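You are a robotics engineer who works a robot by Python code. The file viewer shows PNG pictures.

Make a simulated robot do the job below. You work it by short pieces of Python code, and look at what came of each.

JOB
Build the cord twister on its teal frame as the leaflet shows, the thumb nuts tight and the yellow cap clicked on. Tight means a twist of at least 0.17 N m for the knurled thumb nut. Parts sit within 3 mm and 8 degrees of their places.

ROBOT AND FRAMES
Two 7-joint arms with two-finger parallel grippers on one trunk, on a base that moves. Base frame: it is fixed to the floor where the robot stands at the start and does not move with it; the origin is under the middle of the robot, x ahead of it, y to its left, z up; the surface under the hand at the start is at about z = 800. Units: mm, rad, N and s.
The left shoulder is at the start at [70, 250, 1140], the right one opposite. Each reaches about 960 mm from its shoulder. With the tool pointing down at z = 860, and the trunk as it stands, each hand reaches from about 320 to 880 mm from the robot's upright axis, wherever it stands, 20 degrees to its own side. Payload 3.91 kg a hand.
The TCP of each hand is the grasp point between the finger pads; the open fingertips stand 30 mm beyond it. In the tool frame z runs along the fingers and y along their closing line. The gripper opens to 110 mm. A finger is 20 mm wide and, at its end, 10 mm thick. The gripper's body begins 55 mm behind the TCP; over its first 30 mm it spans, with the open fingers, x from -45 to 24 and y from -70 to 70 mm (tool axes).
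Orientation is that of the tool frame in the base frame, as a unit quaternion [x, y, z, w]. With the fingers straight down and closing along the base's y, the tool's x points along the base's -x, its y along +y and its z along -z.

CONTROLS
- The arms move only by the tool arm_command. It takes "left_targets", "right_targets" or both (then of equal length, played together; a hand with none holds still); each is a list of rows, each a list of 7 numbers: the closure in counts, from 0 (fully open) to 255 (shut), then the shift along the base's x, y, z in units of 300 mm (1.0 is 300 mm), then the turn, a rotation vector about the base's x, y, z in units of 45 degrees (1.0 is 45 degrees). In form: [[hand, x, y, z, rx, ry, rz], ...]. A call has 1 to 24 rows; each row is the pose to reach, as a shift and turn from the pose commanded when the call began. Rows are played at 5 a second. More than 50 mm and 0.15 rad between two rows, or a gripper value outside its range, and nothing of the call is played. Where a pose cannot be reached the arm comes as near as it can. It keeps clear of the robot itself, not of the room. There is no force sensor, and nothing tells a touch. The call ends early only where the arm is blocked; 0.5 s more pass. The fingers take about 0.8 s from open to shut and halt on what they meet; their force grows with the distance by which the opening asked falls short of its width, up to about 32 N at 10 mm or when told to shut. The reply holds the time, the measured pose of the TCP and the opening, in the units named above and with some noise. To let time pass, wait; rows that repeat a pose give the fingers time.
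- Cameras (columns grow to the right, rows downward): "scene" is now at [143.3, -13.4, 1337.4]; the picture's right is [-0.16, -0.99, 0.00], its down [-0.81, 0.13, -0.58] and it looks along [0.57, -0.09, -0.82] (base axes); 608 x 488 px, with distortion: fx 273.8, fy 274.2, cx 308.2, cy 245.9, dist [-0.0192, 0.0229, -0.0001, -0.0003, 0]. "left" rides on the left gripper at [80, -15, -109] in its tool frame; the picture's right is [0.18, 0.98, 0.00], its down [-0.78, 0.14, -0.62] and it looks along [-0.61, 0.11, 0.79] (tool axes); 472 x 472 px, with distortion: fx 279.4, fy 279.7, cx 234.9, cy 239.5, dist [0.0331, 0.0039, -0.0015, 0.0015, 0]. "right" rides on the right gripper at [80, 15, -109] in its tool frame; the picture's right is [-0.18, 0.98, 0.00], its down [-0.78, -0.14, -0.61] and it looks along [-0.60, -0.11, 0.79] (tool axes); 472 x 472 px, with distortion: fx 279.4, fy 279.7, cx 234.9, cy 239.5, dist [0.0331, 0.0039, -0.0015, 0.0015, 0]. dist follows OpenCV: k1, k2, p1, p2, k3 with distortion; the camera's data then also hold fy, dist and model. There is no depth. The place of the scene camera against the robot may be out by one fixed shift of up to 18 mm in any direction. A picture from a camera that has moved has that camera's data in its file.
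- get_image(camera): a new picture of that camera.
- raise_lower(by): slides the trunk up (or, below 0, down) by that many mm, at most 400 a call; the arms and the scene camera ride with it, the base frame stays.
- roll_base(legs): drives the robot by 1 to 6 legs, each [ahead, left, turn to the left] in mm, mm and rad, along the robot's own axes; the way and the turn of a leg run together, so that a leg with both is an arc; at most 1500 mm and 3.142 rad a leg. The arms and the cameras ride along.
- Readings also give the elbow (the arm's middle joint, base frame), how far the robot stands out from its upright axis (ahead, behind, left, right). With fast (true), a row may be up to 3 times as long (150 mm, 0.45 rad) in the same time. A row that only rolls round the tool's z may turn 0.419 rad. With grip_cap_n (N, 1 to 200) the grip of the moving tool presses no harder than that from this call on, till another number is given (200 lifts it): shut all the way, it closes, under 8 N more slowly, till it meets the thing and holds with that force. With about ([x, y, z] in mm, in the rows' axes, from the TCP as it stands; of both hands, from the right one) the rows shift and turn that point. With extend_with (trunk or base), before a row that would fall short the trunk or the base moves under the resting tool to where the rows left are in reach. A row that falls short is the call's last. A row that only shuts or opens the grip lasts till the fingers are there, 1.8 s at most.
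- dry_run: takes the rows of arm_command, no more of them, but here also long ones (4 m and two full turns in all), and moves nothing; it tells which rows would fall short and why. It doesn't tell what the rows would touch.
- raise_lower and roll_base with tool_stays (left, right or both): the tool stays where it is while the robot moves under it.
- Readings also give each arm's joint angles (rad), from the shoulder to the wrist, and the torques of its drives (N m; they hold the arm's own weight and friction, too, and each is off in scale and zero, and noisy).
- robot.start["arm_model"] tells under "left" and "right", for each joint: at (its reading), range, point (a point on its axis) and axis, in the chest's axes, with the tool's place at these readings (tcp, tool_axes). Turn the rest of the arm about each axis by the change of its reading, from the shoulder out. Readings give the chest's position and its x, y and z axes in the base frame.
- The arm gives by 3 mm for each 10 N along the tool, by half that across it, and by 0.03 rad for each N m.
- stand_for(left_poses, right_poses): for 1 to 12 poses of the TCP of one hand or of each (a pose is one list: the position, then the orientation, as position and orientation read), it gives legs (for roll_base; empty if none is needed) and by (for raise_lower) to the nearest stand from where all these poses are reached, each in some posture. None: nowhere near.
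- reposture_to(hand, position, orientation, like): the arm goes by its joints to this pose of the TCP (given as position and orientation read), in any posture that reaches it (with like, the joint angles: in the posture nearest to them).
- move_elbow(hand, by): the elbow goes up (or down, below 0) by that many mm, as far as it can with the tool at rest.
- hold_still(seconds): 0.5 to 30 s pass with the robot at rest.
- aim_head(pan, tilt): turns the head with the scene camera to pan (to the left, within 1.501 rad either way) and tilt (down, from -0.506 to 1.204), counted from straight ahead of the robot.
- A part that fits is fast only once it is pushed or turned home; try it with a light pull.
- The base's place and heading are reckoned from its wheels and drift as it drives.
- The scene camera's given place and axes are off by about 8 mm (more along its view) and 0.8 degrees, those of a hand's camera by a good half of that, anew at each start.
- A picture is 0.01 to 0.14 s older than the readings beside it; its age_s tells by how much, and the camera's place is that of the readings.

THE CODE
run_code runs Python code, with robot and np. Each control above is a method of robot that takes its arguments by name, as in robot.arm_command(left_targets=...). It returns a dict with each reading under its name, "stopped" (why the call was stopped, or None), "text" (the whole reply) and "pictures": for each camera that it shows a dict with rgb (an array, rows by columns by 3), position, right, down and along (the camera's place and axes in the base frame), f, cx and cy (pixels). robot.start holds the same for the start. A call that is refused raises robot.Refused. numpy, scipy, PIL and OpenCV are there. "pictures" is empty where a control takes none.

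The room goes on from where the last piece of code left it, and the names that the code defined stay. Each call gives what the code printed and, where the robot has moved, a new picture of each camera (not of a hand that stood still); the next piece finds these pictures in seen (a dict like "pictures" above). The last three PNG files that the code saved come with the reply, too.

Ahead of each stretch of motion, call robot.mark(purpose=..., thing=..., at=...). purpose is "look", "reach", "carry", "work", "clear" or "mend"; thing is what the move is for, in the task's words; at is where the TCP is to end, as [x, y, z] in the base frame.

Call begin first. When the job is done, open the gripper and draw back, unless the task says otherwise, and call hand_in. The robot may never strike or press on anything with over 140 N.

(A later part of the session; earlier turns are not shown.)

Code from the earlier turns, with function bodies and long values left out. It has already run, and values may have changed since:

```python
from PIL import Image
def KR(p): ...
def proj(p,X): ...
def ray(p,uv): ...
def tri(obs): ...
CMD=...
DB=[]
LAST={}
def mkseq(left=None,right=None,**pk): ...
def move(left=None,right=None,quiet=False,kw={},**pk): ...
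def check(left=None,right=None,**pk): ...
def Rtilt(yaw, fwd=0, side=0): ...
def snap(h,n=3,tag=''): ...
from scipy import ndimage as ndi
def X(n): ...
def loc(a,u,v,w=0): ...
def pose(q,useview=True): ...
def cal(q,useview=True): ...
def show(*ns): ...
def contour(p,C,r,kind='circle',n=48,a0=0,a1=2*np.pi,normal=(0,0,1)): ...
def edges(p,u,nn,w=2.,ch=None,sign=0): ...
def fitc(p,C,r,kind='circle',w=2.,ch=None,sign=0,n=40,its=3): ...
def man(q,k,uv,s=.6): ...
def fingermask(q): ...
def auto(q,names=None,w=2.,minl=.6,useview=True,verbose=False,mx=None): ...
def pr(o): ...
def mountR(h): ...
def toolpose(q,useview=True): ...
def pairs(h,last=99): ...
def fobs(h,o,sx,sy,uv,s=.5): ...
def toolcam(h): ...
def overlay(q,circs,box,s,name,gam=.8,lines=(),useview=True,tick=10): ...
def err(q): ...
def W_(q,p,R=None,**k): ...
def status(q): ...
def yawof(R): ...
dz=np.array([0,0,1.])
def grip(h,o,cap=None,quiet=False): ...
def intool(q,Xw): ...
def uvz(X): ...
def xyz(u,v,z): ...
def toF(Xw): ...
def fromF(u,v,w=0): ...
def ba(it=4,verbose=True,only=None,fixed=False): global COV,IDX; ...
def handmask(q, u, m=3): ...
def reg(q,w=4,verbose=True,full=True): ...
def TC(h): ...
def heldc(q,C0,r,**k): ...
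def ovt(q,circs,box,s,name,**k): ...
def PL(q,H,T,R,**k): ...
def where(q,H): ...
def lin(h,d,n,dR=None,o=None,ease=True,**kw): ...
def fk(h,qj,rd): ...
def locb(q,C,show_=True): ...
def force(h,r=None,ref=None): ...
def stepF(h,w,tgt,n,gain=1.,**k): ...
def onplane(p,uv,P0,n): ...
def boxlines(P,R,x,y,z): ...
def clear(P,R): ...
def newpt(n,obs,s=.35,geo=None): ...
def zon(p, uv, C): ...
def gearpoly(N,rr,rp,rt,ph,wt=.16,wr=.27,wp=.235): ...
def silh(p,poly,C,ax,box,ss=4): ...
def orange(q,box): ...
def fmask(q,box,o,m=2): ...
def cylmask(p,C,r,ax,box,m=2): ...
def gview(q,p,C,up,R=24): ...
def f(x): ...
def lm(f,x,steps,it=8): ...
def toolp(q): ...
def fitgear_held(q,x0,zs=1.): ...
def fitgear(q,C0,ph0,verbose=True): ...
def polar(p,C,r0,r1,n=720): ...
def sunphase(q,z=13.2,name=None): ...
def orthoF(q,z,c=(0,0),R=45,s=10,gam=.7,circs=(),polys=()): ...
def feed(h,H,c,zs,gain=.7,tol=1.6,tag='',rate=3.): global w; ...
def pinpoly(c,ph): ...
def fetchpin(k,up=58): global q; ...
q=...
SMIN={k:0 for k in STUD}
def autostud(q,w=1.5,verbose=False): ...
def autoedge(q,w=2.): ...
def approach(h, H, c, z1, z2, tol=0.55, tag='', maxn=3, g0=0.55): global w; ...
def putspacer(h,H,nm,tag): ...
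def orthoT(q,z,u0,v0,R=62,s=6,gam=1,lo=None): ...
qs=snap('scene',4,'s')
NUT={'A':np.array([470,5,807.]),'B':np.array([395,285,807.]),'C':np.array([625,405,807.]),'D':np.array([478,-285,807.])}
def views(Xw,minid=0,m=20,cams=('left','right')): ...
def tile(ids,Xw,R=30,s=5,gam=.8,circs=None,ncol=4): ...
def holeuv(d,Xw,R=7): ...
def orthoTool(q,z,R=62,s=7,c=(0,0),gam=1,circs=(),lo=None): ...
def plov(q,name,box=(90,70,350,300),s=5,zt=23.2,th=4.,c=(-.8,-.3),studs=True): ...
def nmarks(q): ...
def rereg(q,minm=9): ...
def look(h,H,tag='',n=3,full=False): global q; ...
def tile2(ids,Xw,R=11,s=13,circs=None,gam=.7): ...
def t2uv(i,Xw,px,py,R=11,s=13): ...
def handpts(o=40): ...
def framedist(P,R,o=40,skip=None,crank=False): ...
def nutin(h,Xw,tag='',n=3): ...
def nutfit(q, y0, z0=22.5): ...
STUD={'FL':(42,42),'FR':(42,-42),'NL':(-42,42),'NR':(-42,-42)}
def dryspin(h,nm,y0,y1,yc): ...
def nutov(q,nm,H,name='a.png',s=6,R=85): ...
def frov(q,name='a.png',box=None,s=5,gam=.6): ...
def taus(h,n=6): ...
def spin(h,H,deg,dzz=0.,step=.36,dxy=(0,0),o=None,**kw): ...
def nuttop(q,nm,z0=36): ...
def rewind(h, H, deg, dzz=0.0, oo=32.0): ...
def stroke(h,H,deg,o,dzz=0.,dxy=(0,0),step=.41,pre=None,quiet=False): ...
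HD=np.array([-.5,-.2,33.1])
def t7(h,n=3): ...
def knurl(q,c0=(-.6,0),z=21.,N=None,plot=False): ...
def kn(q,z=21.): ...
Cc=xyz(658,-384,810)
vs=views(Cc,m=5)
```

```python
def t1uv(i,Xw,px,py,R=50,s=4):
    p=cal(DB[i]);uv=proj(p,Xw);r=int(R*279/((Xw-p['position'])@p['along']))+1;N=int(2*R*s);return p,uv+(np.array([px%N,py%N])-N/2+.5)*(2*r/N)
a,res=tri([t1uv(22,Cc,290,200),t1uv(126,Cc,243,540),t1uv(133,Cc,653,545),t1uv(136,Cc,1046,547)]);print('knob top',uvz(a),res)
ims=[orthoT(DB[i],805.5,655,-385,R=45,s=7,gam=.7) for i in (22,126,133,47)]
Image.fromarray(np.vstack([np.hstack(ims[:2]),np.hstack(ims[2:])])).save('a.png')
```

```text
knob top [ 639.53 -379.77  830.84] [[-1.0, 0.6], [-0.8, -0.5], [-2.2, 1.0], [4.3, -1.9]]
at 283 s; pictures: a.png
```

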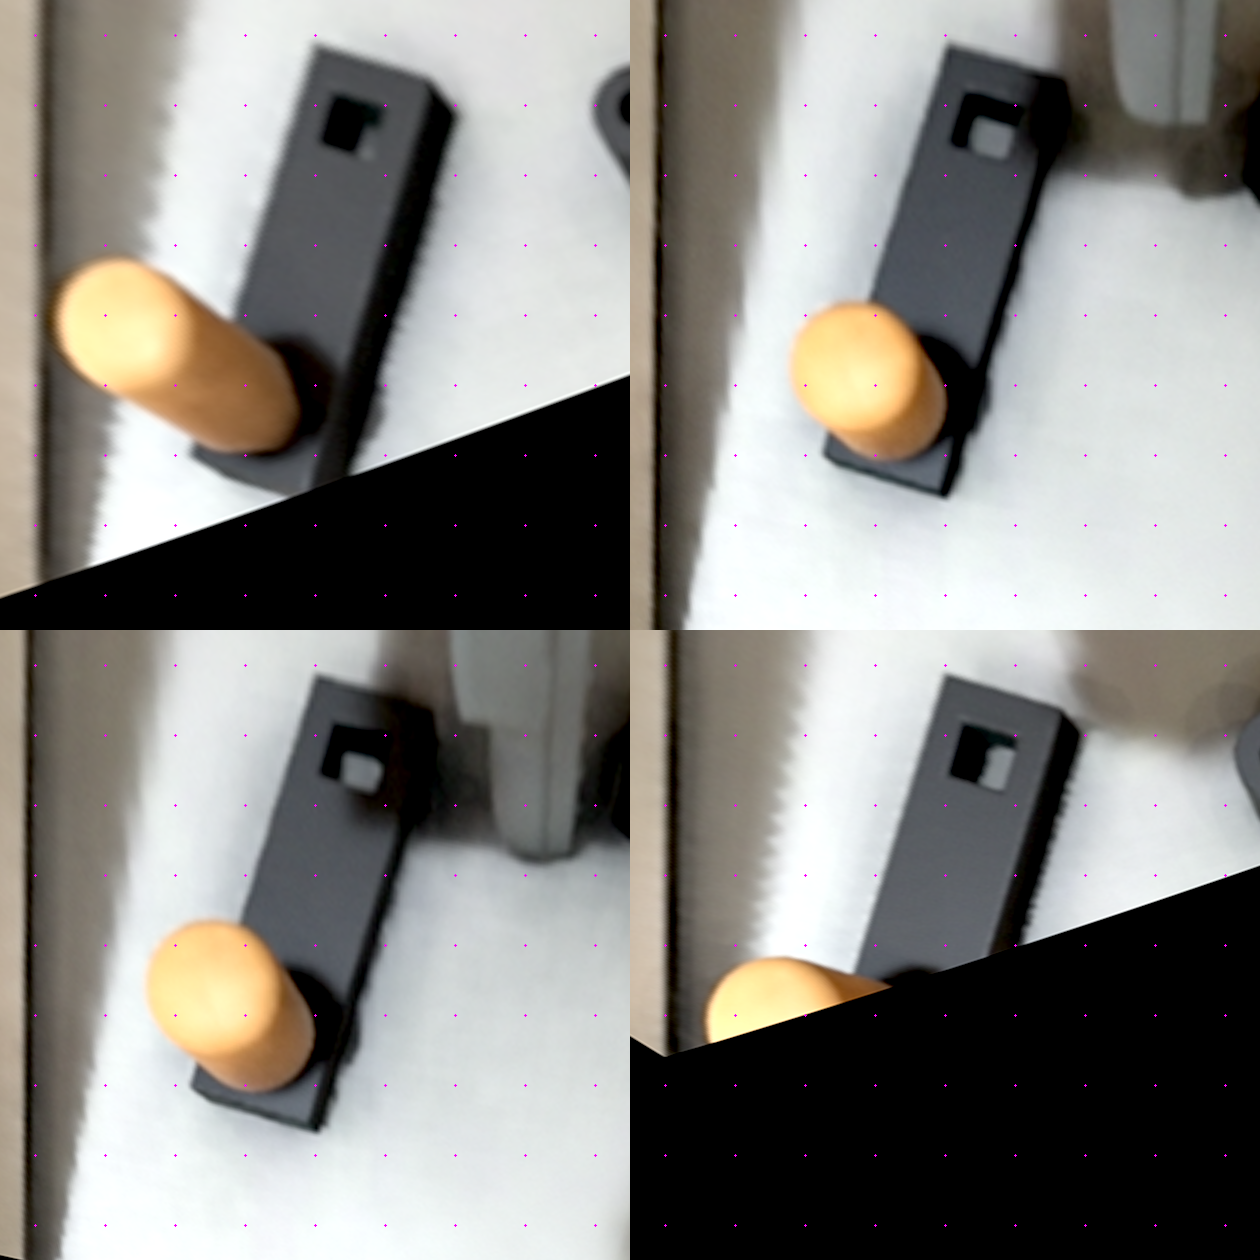

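```python
KN=xyz(641.8,-378.5,820)
def leafdist(P,R,o=36):
    pts=np.vstack([handpts(o),[[45*np.cos(a),45*np.sin(a),z] for a in np.arange(0,6.3,.3) for z in np.arange(-105,-260,-20)],[[x,y,z] for x in(-24,0,24) for y in np.linspace(-60,60,9) for z in(-95,-110)]])
    U=np.array([uvz(a) for a in P+R.apply(pts)]);n=np.array([1.92,-1])/np.hypot(1.92,1)
    d=np.abs((U[:,0]-593)*n[0]+(U[:,2]-800)*n[1]);dd=np.hypot(np.maximum(d-6,0),np.maximum(-341-U[:,1],0))
    return round(dd.min(),1),round(788-U[:,0].max(),1),round(U[:,2].min(),1)
for f in (0,8,12,16,20):
    R=Rtilt(-296.2,f);P=KN-R.apply([0,0,22]);print(f,[leafdist(P-R.apply([0,0,d]),R) for d in(0,20,45,80,120)],[leafdist(P+d*dz,R) for d in(20,45,80)])
print(CMD['right'][0],yawof(CMD['right'][1]),LAST['right_joint angles'])
```

```text
0 [(np.float64(0.0), np.float64(81.9), np.float64(811.0)), (np.float64(0.0), np.float64(81.9), np.float64(831.0)), (np.float64(0.0), np.float64(81.9), np.float64(856.0)), (np.float64(6.5), np.float64(81.9), np.float64(891.0)), (np.float64(25.0), np.float64(81.9), np.float64(931.0))] [(np.float64(0.0), np.float64(81.9), np.float64(831.0)), (np.float64(0.0), np.float64(81.9), np.float64(856.0)), (np.float64(6.5), np.float64(81.9), np.float64(891.0))]
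8 [(np.float64(5.7), np.float64(85.0), np.float64(809.7)), (np.float64(8.6), np.float64(85.7), np.float64(829.5)), (np.float64(17.4), np.float64(86.7), np.float64(854.3)), (np.float64(26.3), np.float64(88.1), np.float64(888.9)), (np.float64(43.7), np.float64(89.7), np.float64(928.5))] [(np.float64(5.8), np.float64(85.0), np.float64(829.7)), (np.float64(11.3), np.float64(85.0), np.float64(854.7)), (np.float64(16.5), np.float64(85.0), np.float64(889.7))]
12 [(np.float64(11.6), np.float64(86.5), np.float64(809.1)), (np.float64(16.3), np.float64(87.7), np.float64(828.7)), (np.float64(26.3), np.float64(89.2), np.float64(853.1)), (np.float64(37.7), np.float64(91.2), np.float64(887.4)), (np.float64(54.1), np.float64(93.6), np.float64(926.5))] [(np.float64(12.2), np.float64(86.5), np.float64(829.1)), (np.float64(17.3), np.float64(86.5), np.float64(854.1)), (np.float64(22.1), np.float64(86.5), np.float64(889.1))]
16 [(np.float64(17.7), np.float64(88.1), np.float64(808.6)), (np.float64(23.3), np.float64(89.7), np.float64(827.8)), (np.float64(29.9), np.float64(91.6), np.float64(851.8)), (np.float64(43.2), np.float64(94.3), np.float64(885.5)), (np.float64(61.1), np.float64(97.5), np.float64(923.9))] [(np.float64(18.0), np.float64(88.1), np.float64(828.6)), (np.float64(18.0), np.float64(88.1), np.float64(853.6)), (np.float64(21.8), np.float64(88.1), np.float64(888.6))]
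20 [(np.float64(20.1), np.float64(89.7), np.float64(808.1)), (np.float64(24.2), np.float64(91.6), np.float64(826.9)), (np.float64(32.4), np.float64(94.1), np.float64(850.4)), (np.float64(47.9), np.float64(97.4), np.float64(883.3)), (np.float64(67.9), np.float64(101.3), np.float64(920.9))] [(np.float64(17.6), np.float64(89.7), np.float64(828.1)), (np.float64(17.6), np.float64(89.7), np.float64(853.1)), (np.float64(21.5), np.float64(89.7), np.float64(888.1))]
[ 399.29 -306.45  928.27] 130.5 [1.337, 0.51, -1.368, 2.053, -1.716, 1.745, 2.211]
at 283 s; pictures: none, as the robot has not moved
```

```python
robot.mark(purpose='clear',thing='thumb nut',at=list(CMD['right'][0]+45*dz))
grip('right',32,quiet=True)
RK=Rtilt(-296.2,16);PK=KN-RK.apply([0,0,22]);hK=PK-RK.apply([0,0,42])
p0=CMD['right'][0]
RW=[dict(p=p0+22*dz,o=32,v=110),dict(p=p0+[8,-15,55],R=Rtilt(-236)),dict(p=[485,-440,1005],R=Rtilt(-268,8)),dict(p=PK-RK.apply([0,0,115])+[-12,-8,0],R=Rtilt(-293,16)),dict(p=hK,R=RK,o=32,v=110)]
HN=np.array([-.4,-.1,34.2]);RN=Rtilt(48);tg=fromF(-42,42,39)-RN.apply(HN)-np.array([-1.5,.9,1.2]);p0=CMD['left'][0]
LW=[dict(p=p0+[-25,-70,0],v=90),dict(p=tg+[15,80,30],v=130),dict(p=tg+[1,8,10],R=RN),dict(p=tg,R=RN,v=30)]
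sq=mkseq(LW,RW);print([leafdist(*s)[0] for s in sq['right']]);print([framedist(s[0],s[1],32,skip='FR')[1] for s in sq['right']]);print([framedist(s[0],s[1],24)[1] for s in sq['left']]);print([int(np.linalg.norm(a[0]-b[0])) for a,b in zip(sq['left'],sq['right'])])
r=check(left=LW,right=RW)
```

```text
[np.float64(133.0), np.float64(144.1), np.float64(142.0), np.float64(133.1), np.float64(116.8), np.float64(99.3), np.float64(81.1), np.float64(62.0), np.float64(53.6), np.float64(62.0), np.float64(50.8), np.float64(34.0), np.float64(29.7)]
[10.7, 39.7, 60.3, 74.2, 95.3, 119.2, 140.9, 159.1, 179.8, 199.6, 198.6, 183.9, 179.9]
[237.2, 227.0, 211.4, 193.9, 165.3, 136.9, 107.5, 78.9, 51.6, 29.2, 20.1, 12.0, 8.0]
[376, 366, 364, 363, 366, 372, 379, 385, 392, 394, 385, 375, 373]
13 rows: every row is in reach
at 284 s; pictures: scene, right
```

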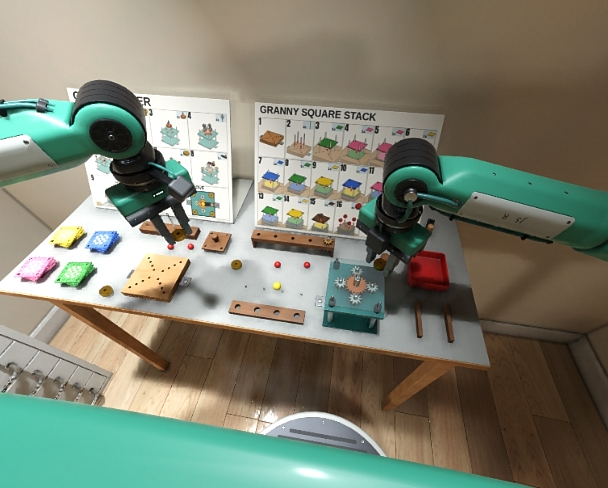

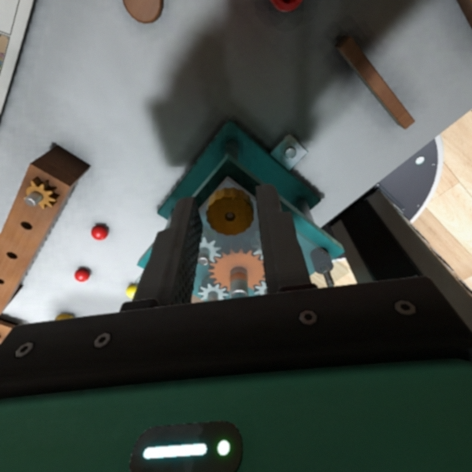

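```python
SMIN['FR']=99
for k in ('FL','NL','NR'): SMIN[k]=23
robot.mark(purpose='carry',thing='thumb nut (left hand); the right hand reaches for the crank',at=list(tg))
move(left=LW,right=RW)
qk=snap('right',4,'crank hover')
w=look('left',HN,'nut',n=4);print(kn(q,22.2));frov(q)
```

```text
left t=287.5 cmd [ 330.56 -211.51  947.98] err [-0.86  0.81  0.92] rot(mrad) [ 2.  1. -4.] open 23.7 
  q [1.583, 0.394, -1.574, 2.206, 1.576, -1.566, 2.803] tau [22.01, 0.0, 11.14, -0.25, -0.04, -0.19, -0.07] chest [-48.9, -172.0, 1138.7]
right t=287.5 cmd [ 560.22 -498.05  881.52] err [-0.92  0.95  1.98] rot(mrad) [3. 4. 3.] open 31.5 
  q [1.241, 0.778, -1.262, 1.581, -1.665, 1.401, 2.62] tau [21.51, 4.85, 11.17, 1.25, -0.22, -0.36, -0.24] chest [-48.9, -172.0, 1138.7]
nut id 202 in F [-41.96  42.34  38.17] tilt [0. 2.] yaw 47.8 err [-1.41  1.16  0.37] marks 14 open 23.7 tau [22.01, 0.0, 11.14, -0.25, -0.04, -0.19, -0.07]
{'n': 16, 'c': array([-0.11, -0.28]), 'r': np.float64(12.26), 'amp': np.float64(0.28), 'ph': np.float64(-5.6), 'world': np.float64(8.4)}
(0, 0, 264, 254) 4 ['rb4', 'yb', 'eF-20', 'eF-7', 'eF7', 'eF20', 'eF33', 'eL-33', 'eL-20', 'eR-7', 'eR7', 'eR20', 'eR33', 'tFL27']
at 288 s; pictures: scene, right, left, a.png
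```

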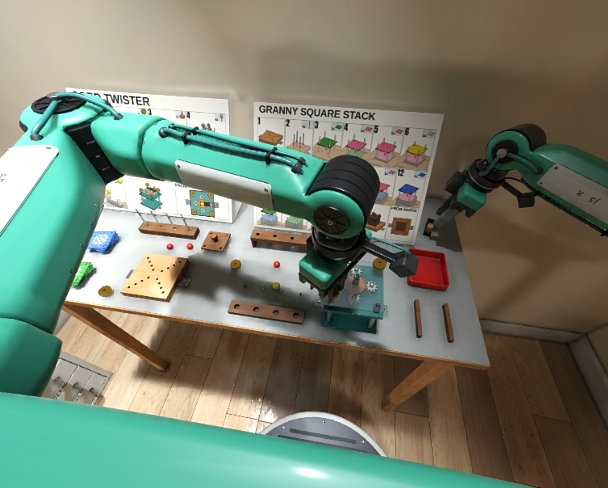

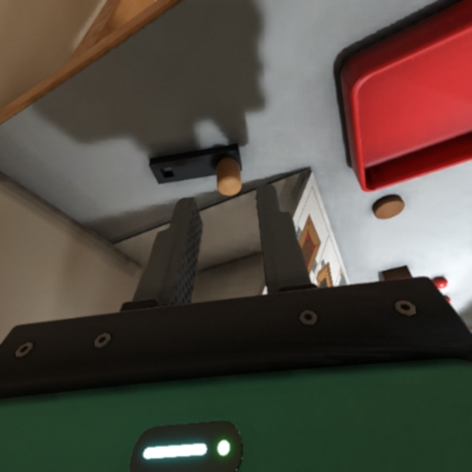

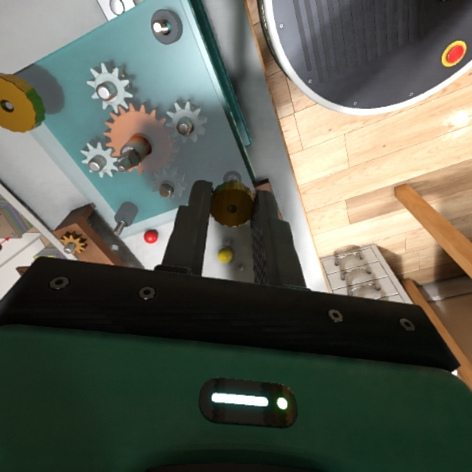

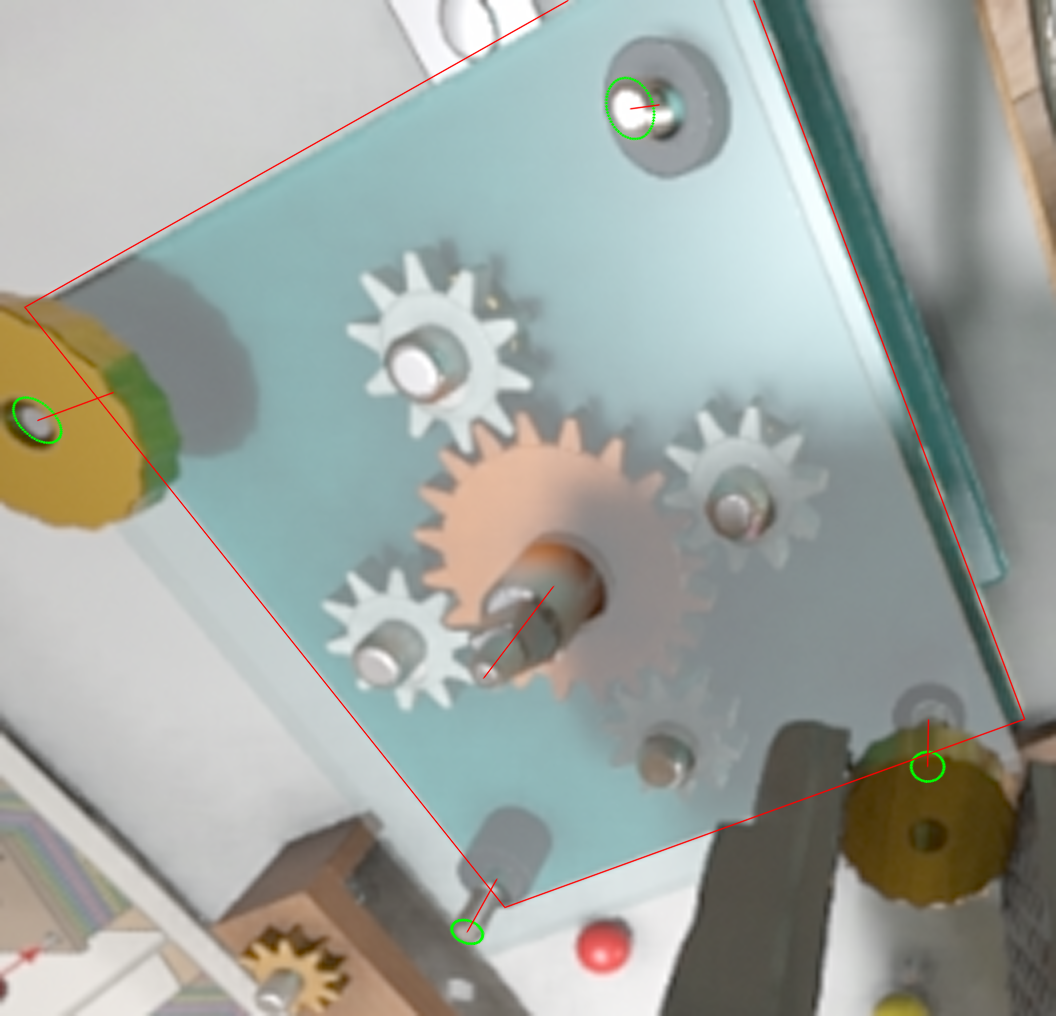

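```python
def setnut(h,H,nm):
    global w
    c=STUD[nm];ok=approach(h,H,c,33.5,32,tol=.7,tag='nut',g0=.55)
    if ok: ok=feed(h,H,c,[27.5],gain=.6,tag='nut',rate=2.,tol=1.5)
    if ok: stepF(h,w,[c[0],c[1],23.0],3,gain=.5);w=look(h,H,'on thread');print(kn(q,H[2]-12))
    return ok
ok=setnut('left',HN,'NL');print(ok);nutov(q,'NL',HN)
```

```text
nut id 203 in F [-41.99  42.84  33.02] tilt [-1.  2.] yaw 47.8 err [-1.24  1.83 -0.11] marks 14 open 23.7 tau [22.72, 0.32, 11.2, -0.05, -0.05, -0.18, -0.08]
nut id 204 in F [-41.83  41.74  33.09] tilt [-0.  2.] yaw 47.9 err [-1.21  1.3   0.99] marks 13 open 23.7 tau [22.94, 0.05, 11.29, -0.06, -0.07, -0.16, -0.06]
nut id 205 in F [-42.27  42.06  26.62] tilt [-2.  1.] yaw 47.8 err [-1.46  1.54  0.1 ] marks 14 open 23.7 tau [22.38, 0.33, 11.03, 0.44, -0.16, -0.09, -0.04]
on thread id 206 in F [-41.81  41.94  24.15] tilt [1. 1.] yaw 47.9 err [-1.26  1.42  1.25] marks 15 open 23.7 tau [19.97, -0.31, 8.85, 0.18, 0.12, -0.1, -0.11]
{'n': 16, 'c': array([-0.13, -0.23]), 'r': np.float64(12.18), 'amp': np.float64(0.19), 'ph': np.float64(-5.0), 'world': np.float64(7.9)}
True
at 291 s; pictures: scene, left, a.png
```

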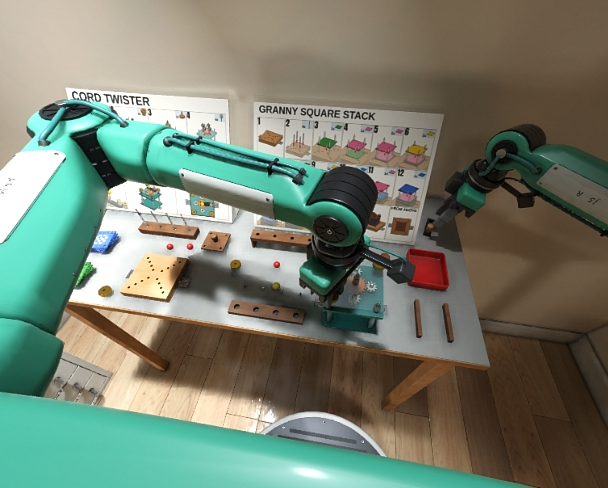

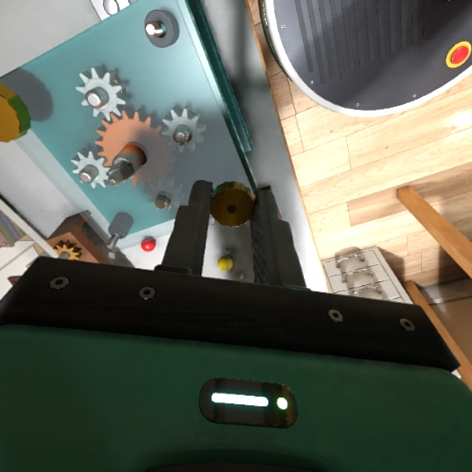

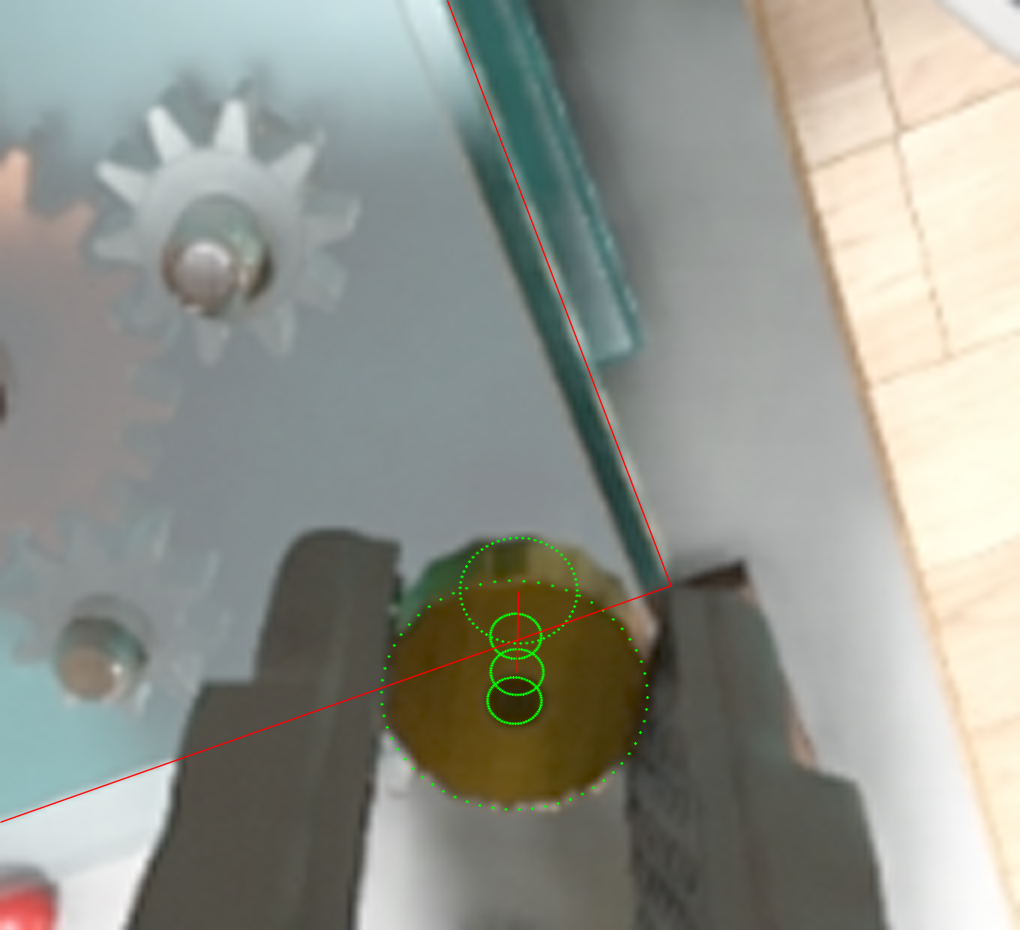

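```python
def dph(a,b): return (a-b+11.25)%22.5-11.25
def nutz(q,nm):
    # height of the nut's top from its outline, taking it to sit on the stud's axis
    P,R=toolpose(q);k=knurl(q,z=21.,N=16);uv=proj(toolp(q),np.r_[k['c'],21.]);c_,v=ray(cal(q),uv);t=np.linalg.lstsq(np.c_[v,-dz],fromF(*STUD[nm],0)-c_,rcond=None)[0];Xn=c_+v*t[0]
    return toF(Xn)[2],intool(q,Xn)
def j7(h): return LAST[h+'_joint angles'][6]*(1 if h=='left' else -1)
def rundown(h,H,nm,n,first=True):
    global w,TURN,PH
    if first: TURN=0;PH=kn(q,H[2]-12)['ph']
    for i in range(n):
        pre=None
        if not(first and i==0):
            r=stroke(h,H,np.degrees(2.92-j7(h)),31.,dzz=1.0 if first and i==1 else 0,quiet=True)
            if r['stopped'] or 'short' in r['text']: return None
            w=look(h,H,'back');z_,t=nutz(q,nm);PH=kn(q,t[2])['ph'];print('   nut top %.1f'%z_,'in tool',t,'ph',PH)
            d=np.array([t[0]-H[0],t[1]-H[1],t[2]-(H[2]-12)])
            if np.hypot(*d[:2])>1.1 or abs(d[2])>1.8: pre=toolpose(q)[1].apply(d)*.65
        a=-np.degrees(2.92+j7(h));r=stroke(h,H,a,12.,dzz=.8*a/360,pre=pre,quiet=True)
        if r['stopped'] or 'short' in r['text']: return None
        TURN-=a;w=look(h,H,'turn');k=kn(q,H[2]-12);s_=dph(k['ph'],PH);PH=k['ph'];print('   turned',round(TURN),'slip %.1f'%s_,k['c'])
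        if abs(s_)>4: return False
    return True
robot.mark(purpose='work',thing='thumb nut',at=list(CMD['left'][0]-3*dz))
ok=rundown('left',HN,'NL',5);print(ok)
```

```text
turn id 207 in F [-41.78  42.16  23.6 ] tilt [-2.  1.] yaw 79.9 err [-1.07  1.61  1.43] marks 16 open 23.6 tau [23.34, 1.04, 11.17, -0.95, -0.9, -0.32, -0.08]
   turned 328 slip 1.2 [-0.4   0.11]
back id 208 in F [-42.22  42.56  22.78] tilt [-5. -2.] yaw 54.9 err [-1.35  2.2  -0.38] marks 14 open 31.4 tau [22.05, 0.29, 11.24, 0.61, -0.17, -0.06, -0.07]
   nut top 34.7 in tool [ 0.02 -0.77 22.26] ph -5.9
turn id 209 in F [-41.85  42.61  22.25] tilt [5. 1.] yaw 80.0 err [-1.3   2.09 -0.18] marks 16 open 23.3 tau [23.06, -1.23, 13.1, 0.83, 0.16, 0.39, -0.05]
   turned 663 slip -1.1 [-0.25  0.05]
back id 210 in F [-42.3   41.59  22.2 ] tilt [3. 4.] yaw 54.2 err [-1.84  1.04 -0.23] marks 14 open 31.1 tau [21.9, -0.19, 11.05, 0.0, -0.19, -0.19, -0.09]
   nut top 33.1 in tool [-0.98 -0.32 23.29] ph -10.1
turn id 211 in F [-41.83  41.8   21.92] tilt [2. 3.] yaw 79.3 err [-1.31  1.22  0.23] marks 17 open 23.5 tau [22.91, 0.82, 11.5, -1.2, -0.71, -0.37, -0.15]
   turned 998 slip 1.9 [-1.08  0.29]
back id 212 in F [-41.85  41.52  22.1 ] tilt [-2.  2.] yaw 54.9 err [-1.25  0.97  0.42] marks 13 open 31.3 tau [22.01, 0.62, 10.78, 0.04, -0.14, -0.08, -0.1]
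   nut top 33.3 in tool [-0.82 -0.01 23.03] ph -10.7
turn id 213 in F [-41.92  42.21  21.08] tilt [ 0. -1.] yaw 79.6 err [-1.29  1.78  0.15] marks 16 open 23.7 tau [21.46, -0.52, 10.42, -0.95, -0.88, 0.24, -0.03]
   turned 1333 slip -0.6 [-0.33  0.21]
back id 214 in F [-40.68  40.59  20.3 ] tilt [-2. -3.] yaw 55.0 err [-0.26  0.03 -0.64] marks 14 open 30.7 tau [21.91, 0.51, 11.2, 0.27, -0.07, -0.07, -0.11]
   nut top 32.6 in tool [-1.11  1.49 21.87] ph 8.9
turn id 215 in F [-41.91  43.56  20.81] tilt [5. 3.] yaw 80.0 err [-0.62  1.98  0.41] marks 16 open 23.6 tau [21.05, -0.93, 10.91, 1.95, 0.91, 0.25, -0.21]
   turned 1667 slip -11.0 [0.48 0.17]
False
at 326 s; pictures: scene, left
```

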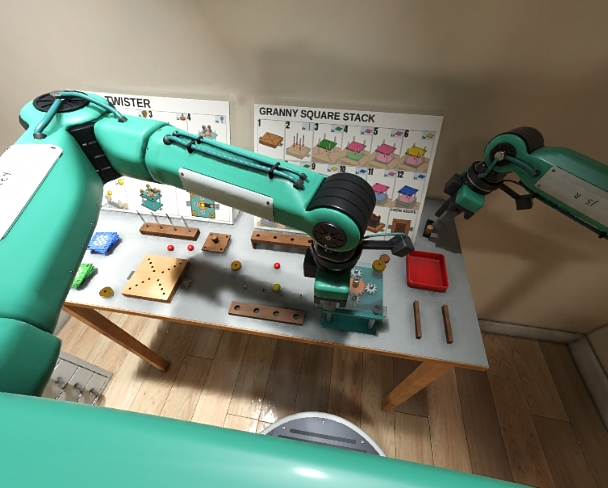

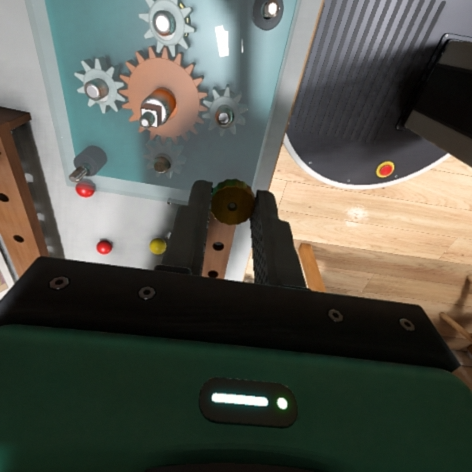

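```python
def tighttest(h,H,nm,back=70,dxy=(0,0)):
    global w
    if back: 
        stroke(h,H,back,30.,dzz=.3,dxy=dxy,quiet=True);w=look(h,H,'back');z_,t=nutz(q,nm);print('   nut top %.1f'%z_,'in tool',t)
    k0=kn(q,H[2]-12);r=stroke(h,H,-11,8.,step=.1,quiet=True);w=look(h,H,'twist');k1=kn(q,H[2]-12);e=err(q)[1].as_rotvec()[2]*1000
    print('   nut followed by %.1f of -11 deg; wrist lag %.0f mrad; torque'%(dph(k1['world'],k0['world']),e),LAST[h+'_joint torques'][6])
    return dph(k1['world'],k0['world'])
f=tighttest('left',HN,'NL',back=90,dxy=(0,-.6))
```

```text
back id 216 in F [-43.24  43.46  21.05] tilt [-2.  2.] yaw 170.2 err [-1.72  2.75  0.35] marks 10 open 30.4 tau [21.92, -0.2, 10.58, -0.38, -0.16, -0.22, -0.06]
   nut top 36.6 in tool [ 0.79  1.25 18.68]
twist id 217 in F [-41.54  42.18  20.65] tilt [-0. -1.] yaw 159.6 err [-0.32  1.3  -0.05] marks 13 open 23.3 tau [22.27, 0.87, 10.62, 1.03, 0.24, -0.76, -0.42]
   nut followed by -7.3 of -11 deg; wrist lag 12 mrad; torque -0.42
at 329 s; pictures: scene, left
```

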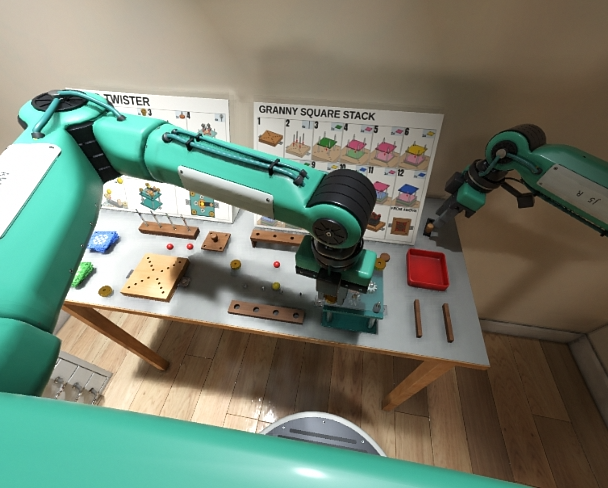

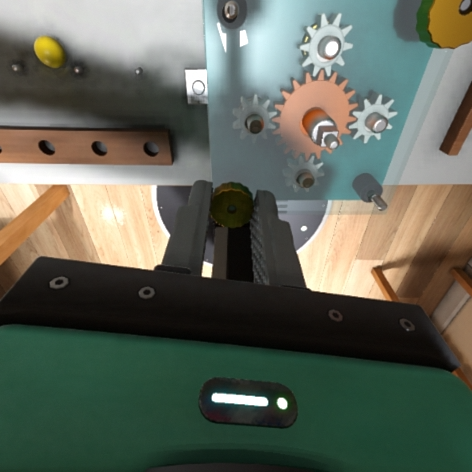

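```python
f=tighttest('left',HN,'NL',back=0)
Image.fromarray(np.hstack([orthoTool(DB[i],22,R=16,s=10,gam=.6,c=(0,0)) for i in (215,216,217,218)])).save('a.png')
```

```text
twist id 218 in F [-41.66  42.14  20.73] tilt [-4.  0.] yaw 148.6 err [-0.3   1.25  0.02] marks 11 open 23.9 tau [22.23, -0.28, 11.44, 0.13, 0.03, -0.33, -0.31]
   nut followed by -1.3 of -11 deg; wrist lag 11 mrad; torque -0.31
at 329 s; pictures: scene, left, a.png
```

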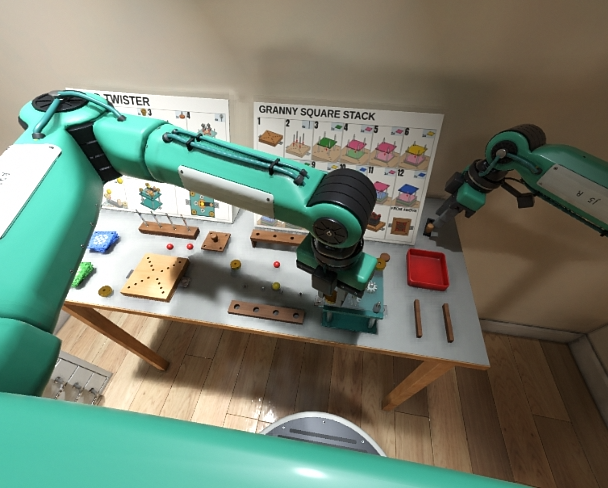

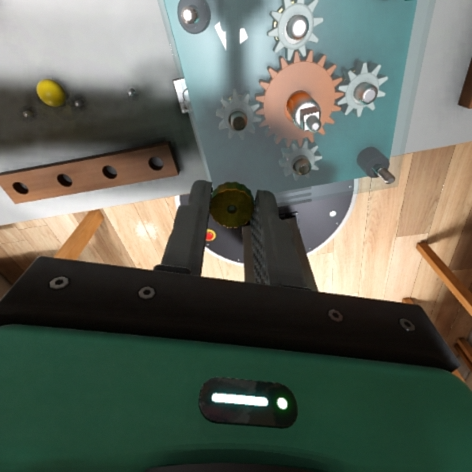

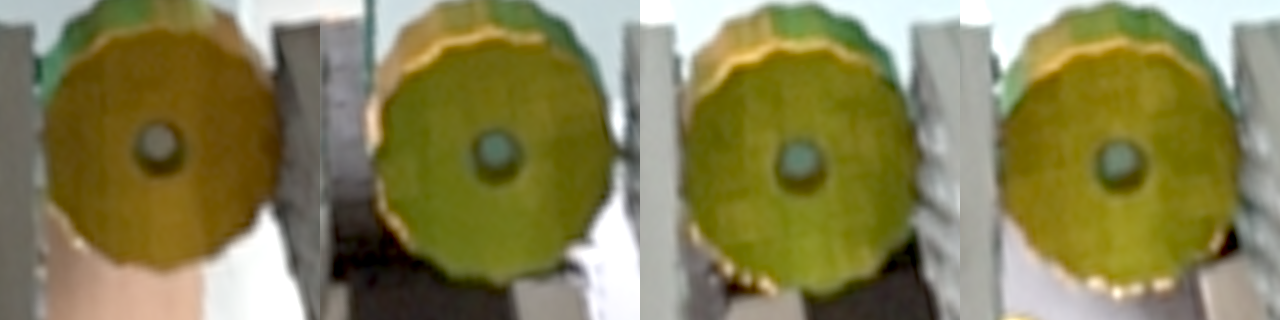

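```python
uB=uvz(NUT['B']);print(uB,uvz(NUT['A']))
d=DB[158]
ims=[orthoT(DB[5],805,uB[0],uB[1],R=80,s=4),orthoT(DB[0] if DB[0]['cam']=='scene' and False else qs,805,uB[0],uB[1],R=80,s=4)]
Image.fromarray(np.hstack(ims)).save('a.png')
qk=snap('right',4,'crank hover');status(qk)
eU=xyz(np.cos(np.radians(163.6)),np.sin(np.radians(163.6)),0)-xyz(0,0,0);eW=np.cross(dz,eU)
def crank_lines(Hc,eU,eW,up=dz):
    f=lambda a,b,c=0:Hc+a*eU+b*eW+c*up
    L=[[f(-9.5,9),f(51.2,9),f(51.2,-9),f(-9.5,-9),f(-9.5,9)],[f(3.9*a,3.9*b) for a,b in((1,1),(1,-1),(-1,-1),(-1,1),(1,1))]]
    for z in (1,25): L.append([f(42+7.7*np.cos(t),7.7*np.sin(t),z) for t in np.linspace(0,2*np.pi,25)])
    return L
Hc0=xyz(682.1,-390.4,805.5)
overlay(qk,[],(135,125,265,215),9,'b.png',gam=.5,lines=crank_lines(Hc0,eU,eW));
```

```text
[348.75 352.83 810.5 ] [463.44  85.14 810.91]
id 219 TCP [ 557.42 -496.36  886.15] z-axis [ 116.7  249.7 -961.3] yaw 63.81 | err [-2.8   1.68  4.63] [2.3 4.7 1.7] rd-err [-0.02 -1.34 -1.75]
at 329 s; pictures: a.png, b.png
```

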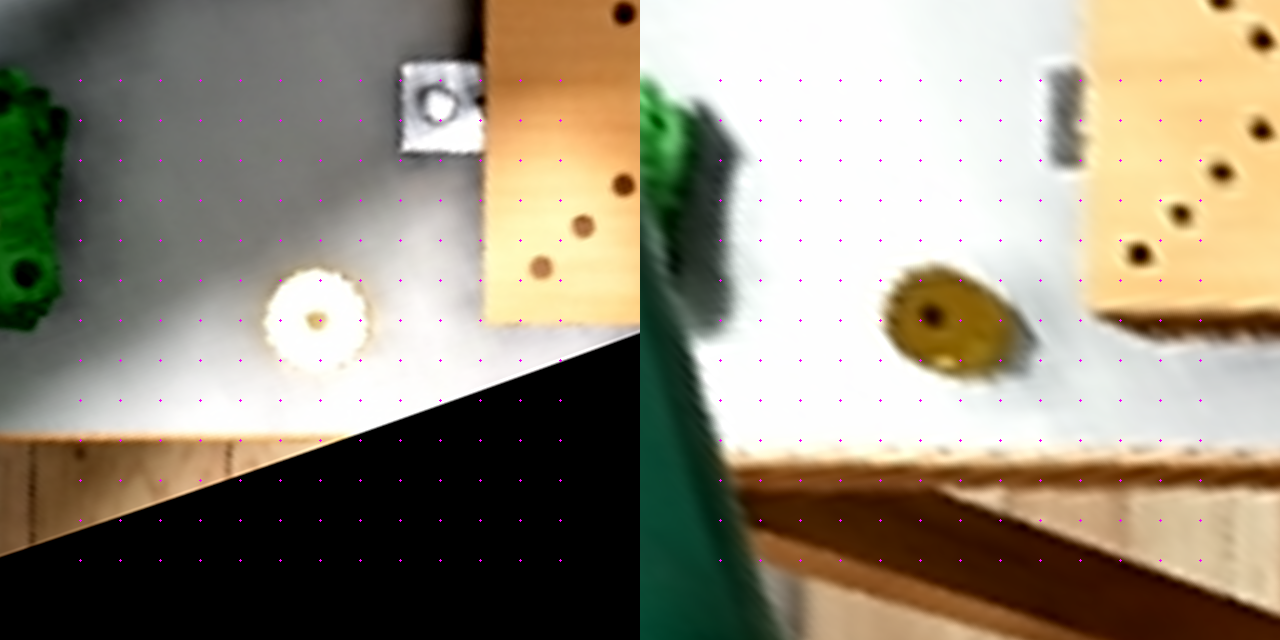

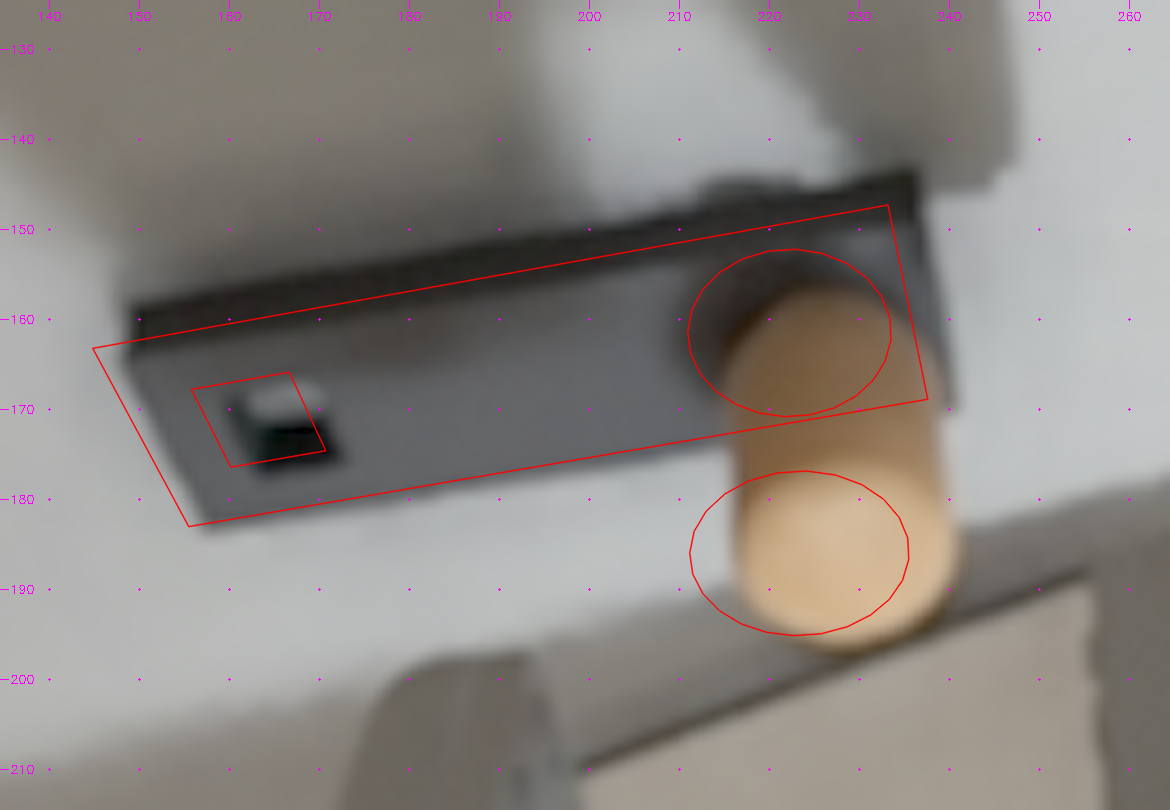

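```python
robot.mark(purpose='clear',thing='thumb nut',at=list(CMD['left'][0]+45*dz))
grip('left',32,quiet=True);SMIN['NL']=99
RB=Rtilt(-70);hB=np.r_[NUT['B'][:2],866]-[-1.4,.3,0];p0=CMD['left'][0]
LW=[dict(p=p0+22*dz,o=32,v=110),dict(p=p0+[3,25,50],R=Rtilt(-200)),dict(p=[370,40,975],R=Rtilt(-135),o=38),dict(p=hB+[-4,-40,60],R=Rtilt(-78),o=38),dict(p=hB,R=RB,o=38,v=120)]
print([framedist(s[0],s[1],32,skip='NL')[1] for s in mkseq(LW,None)['left']]);r=check(left=LW)
if 'every row' in r['text']:
    robot.mark(purpose='reach',thing='thumb nut',at=list(hB))
    move(left=LW);ql,t=nutin('left',NUT['B'],'nB');nB=where(ql,t)
    overlay(ql,[(nB,12.2),(nB,2.5)],(190,140,280,220),8,'b.png')
```

```text
[13.3, 33.0, 48.3, 52.8, 61.7, 78.3, 99.4, 122.9, 148.0, 174.2, 201.2, 228.6, 257.5, 282.1, 305.8, 331.2, 355.4, 378.5, 401.1, 423.4, 437.8, 442.6]
22 rows: every row is in reach
left t=334.8 cmd [405.12 288.02 866.  ] err [-0.52  1.08 -0.6 ] rot(mrad) [ 5.  7. -1.] open 36.8 
  q [1.543, 1.7, -1.782, 2.091, 1.452, -1.367, -0.66] tau [6.03, 0.94, 11.03, 0.95, -0.17, -0.1, -0.03] chest [-48.9, -171.4, 1140.8]
nB 220 nut [405.71 288.87 810.8 ] in tool [-1.85 -1.25 53.77] err [ 1.42  2.77 -1.42]
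at 335 s; pictures: scene, left, b.png
```

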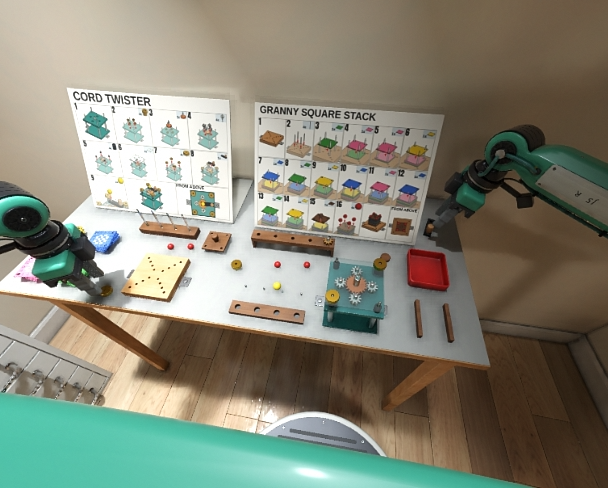

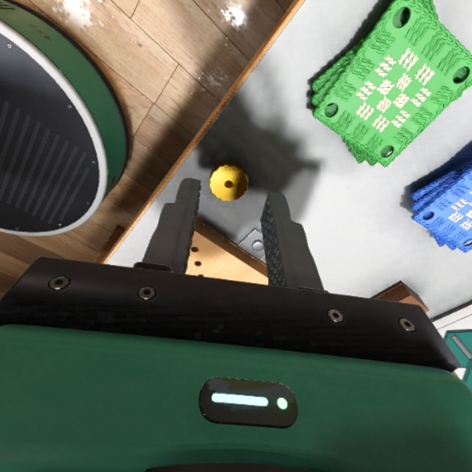

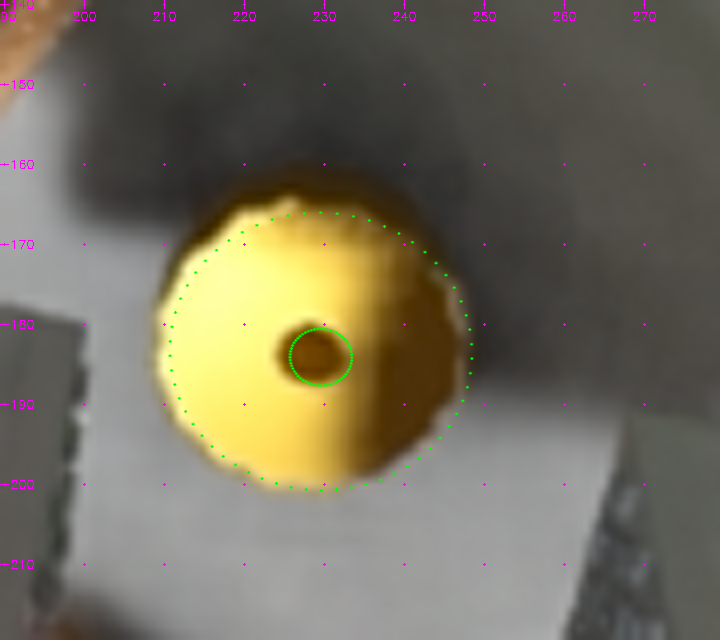

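```python
P,R=toolpose(ql);lin('left',R.apply([-1.2,-1.6,0])*[1,1,0]-32.3*dz,6,o=34)
ql=snap('left',3,'nB2');zt=toolpose(ql)[0][2]-810.8;zr=LAST['left_position'][2]-810.8;print(zt,zr,kn(ql,(zt+zr)/2))
Image.fromarray(orthoTool(ql,(zt+zr)/2,R=22,s=14,gam=.7,circs=[(0,0,2.5),(0,0,12.2)])).save('b.png')
```

```text
left t=337.0 cmd [404.02 286.35 833.7 ] err [-0.62 -0.15  0.8 ] rot(mrad) [ 2.  3. -1.] open 34.4 
  q [1.485, 1.676, -1.822, 2.079, 1.408, -1.276, -0.639] tau [6.58, 1.01, 11.13, 1.3, -0.15, -0.21, -0.01] chest [-49.0, -171.4, 1140.8]
22.00758679297212 23.700000000000045 {'n': 16, 'c': array([ 0.17, -0.03]), 'r': np.float64(12.41), 'amp': np.float64(0.24), 'ph': np.float64(5.3), 'world': np.float64(14.7)}
at 337 s; pictures: scene, left, b.png
```

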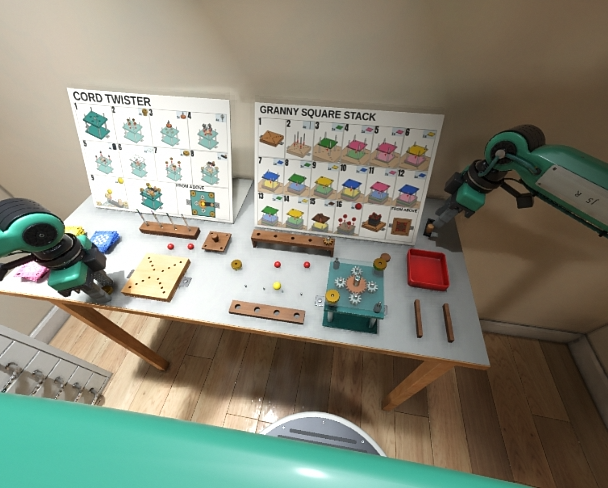

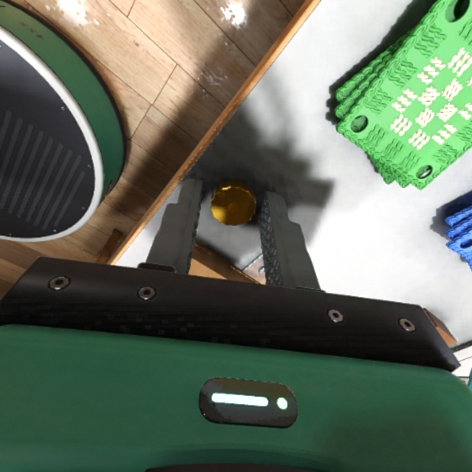

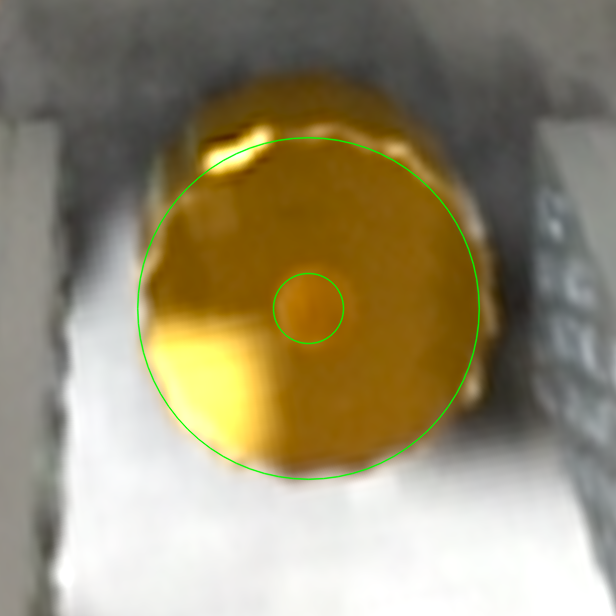

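```python
grip('left',12.,quiet=True)
RN=Rtilt(58);HN=np.array([.1,0,34.9]);tg=fromF(42,42,39)-RN.apply(HN)-np.array([-1.4,1.3,.3]);p0=CMD['left'][0]
LW=[dict(p=p0+35*dz,v=140),dict(p=p0+[0,-40,95],R=Rtilt(-55)),dict(p=[408,20,975],R=Rtilt(5)),dict(p=tg+[2,55,24],R=Rtilt(52)),dict(p=tg+[0,6,8],R=RN),dict(p=tg,R=RN,v=30)]
print([framedist(s[0],s[1],24)[1] for s in mkseq(LW,None)['left']]);r=check(left=LW)
if 'every row' in r['text']:
    robot.mark(purpose='carry',thing='thumb nut',at=list(tg))
    move(left=LW);w=look('left',HN,'nut',n=4);print(kn(q,22.9),nutfit(q,0,22.9));frov(q)
```

```text
[440.2, 435.4, 413.8, 388.8, 361.2, 333.3, 307.6, 284.5, 263.2, 238.3, 215.5, 194.3, 164.6, 134.8, 105.0, 76.8, 52.0, 29.6, 17.6, 9.6]
20 rows: every row is in reach
left t=342.7 cmd [ 413.62 -225.94  949.58] err [1.58 1.84 0.22] rot(mrad) [ 1.  3. -2.] open 23.7 
  q [1.648, 0.408, -1.658, 1.979, 1.611, -1.492, 2.735] tau [24.68, 0.27, 12.14, -0.67, -0.06, -0.14, -0.07] chest [-46.9, -172.4, 1143.3]
nut id 222 in F [44.62 43.62 38.07] tilt [-1.  3.] yaw 57.9 err [ 1.51  2.35 -0.63] marks 13 open 23.7 tau [24.68, 0.27, 12.14, -0.67, -0.06, -0.14, -0.07]
{'n': 16, 'c': array([0.55, 0.34]), 'r': np.float64(12.33), 'amp': np.float64(0.25), 'ph': np.float64(8.4), 'world': np.float64(4.5)} [array([ 1.18, -0.01, 21.4 ]), array([ 0.29,  0.14, 22.9 ]), array([-0.61,  0.29, 24.4 ])]
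(142, 0, 471, 213) 3 ['rb3', 'eF-20', 'eF-7', 'eF7', 'eF20', 'eF33', 'eL-33', 'eL-20', 'eL-7', 'eL7', 'eN-20', 'eN-7', 'eN7']
at 343 s; pictures: scene, left, a.png
```

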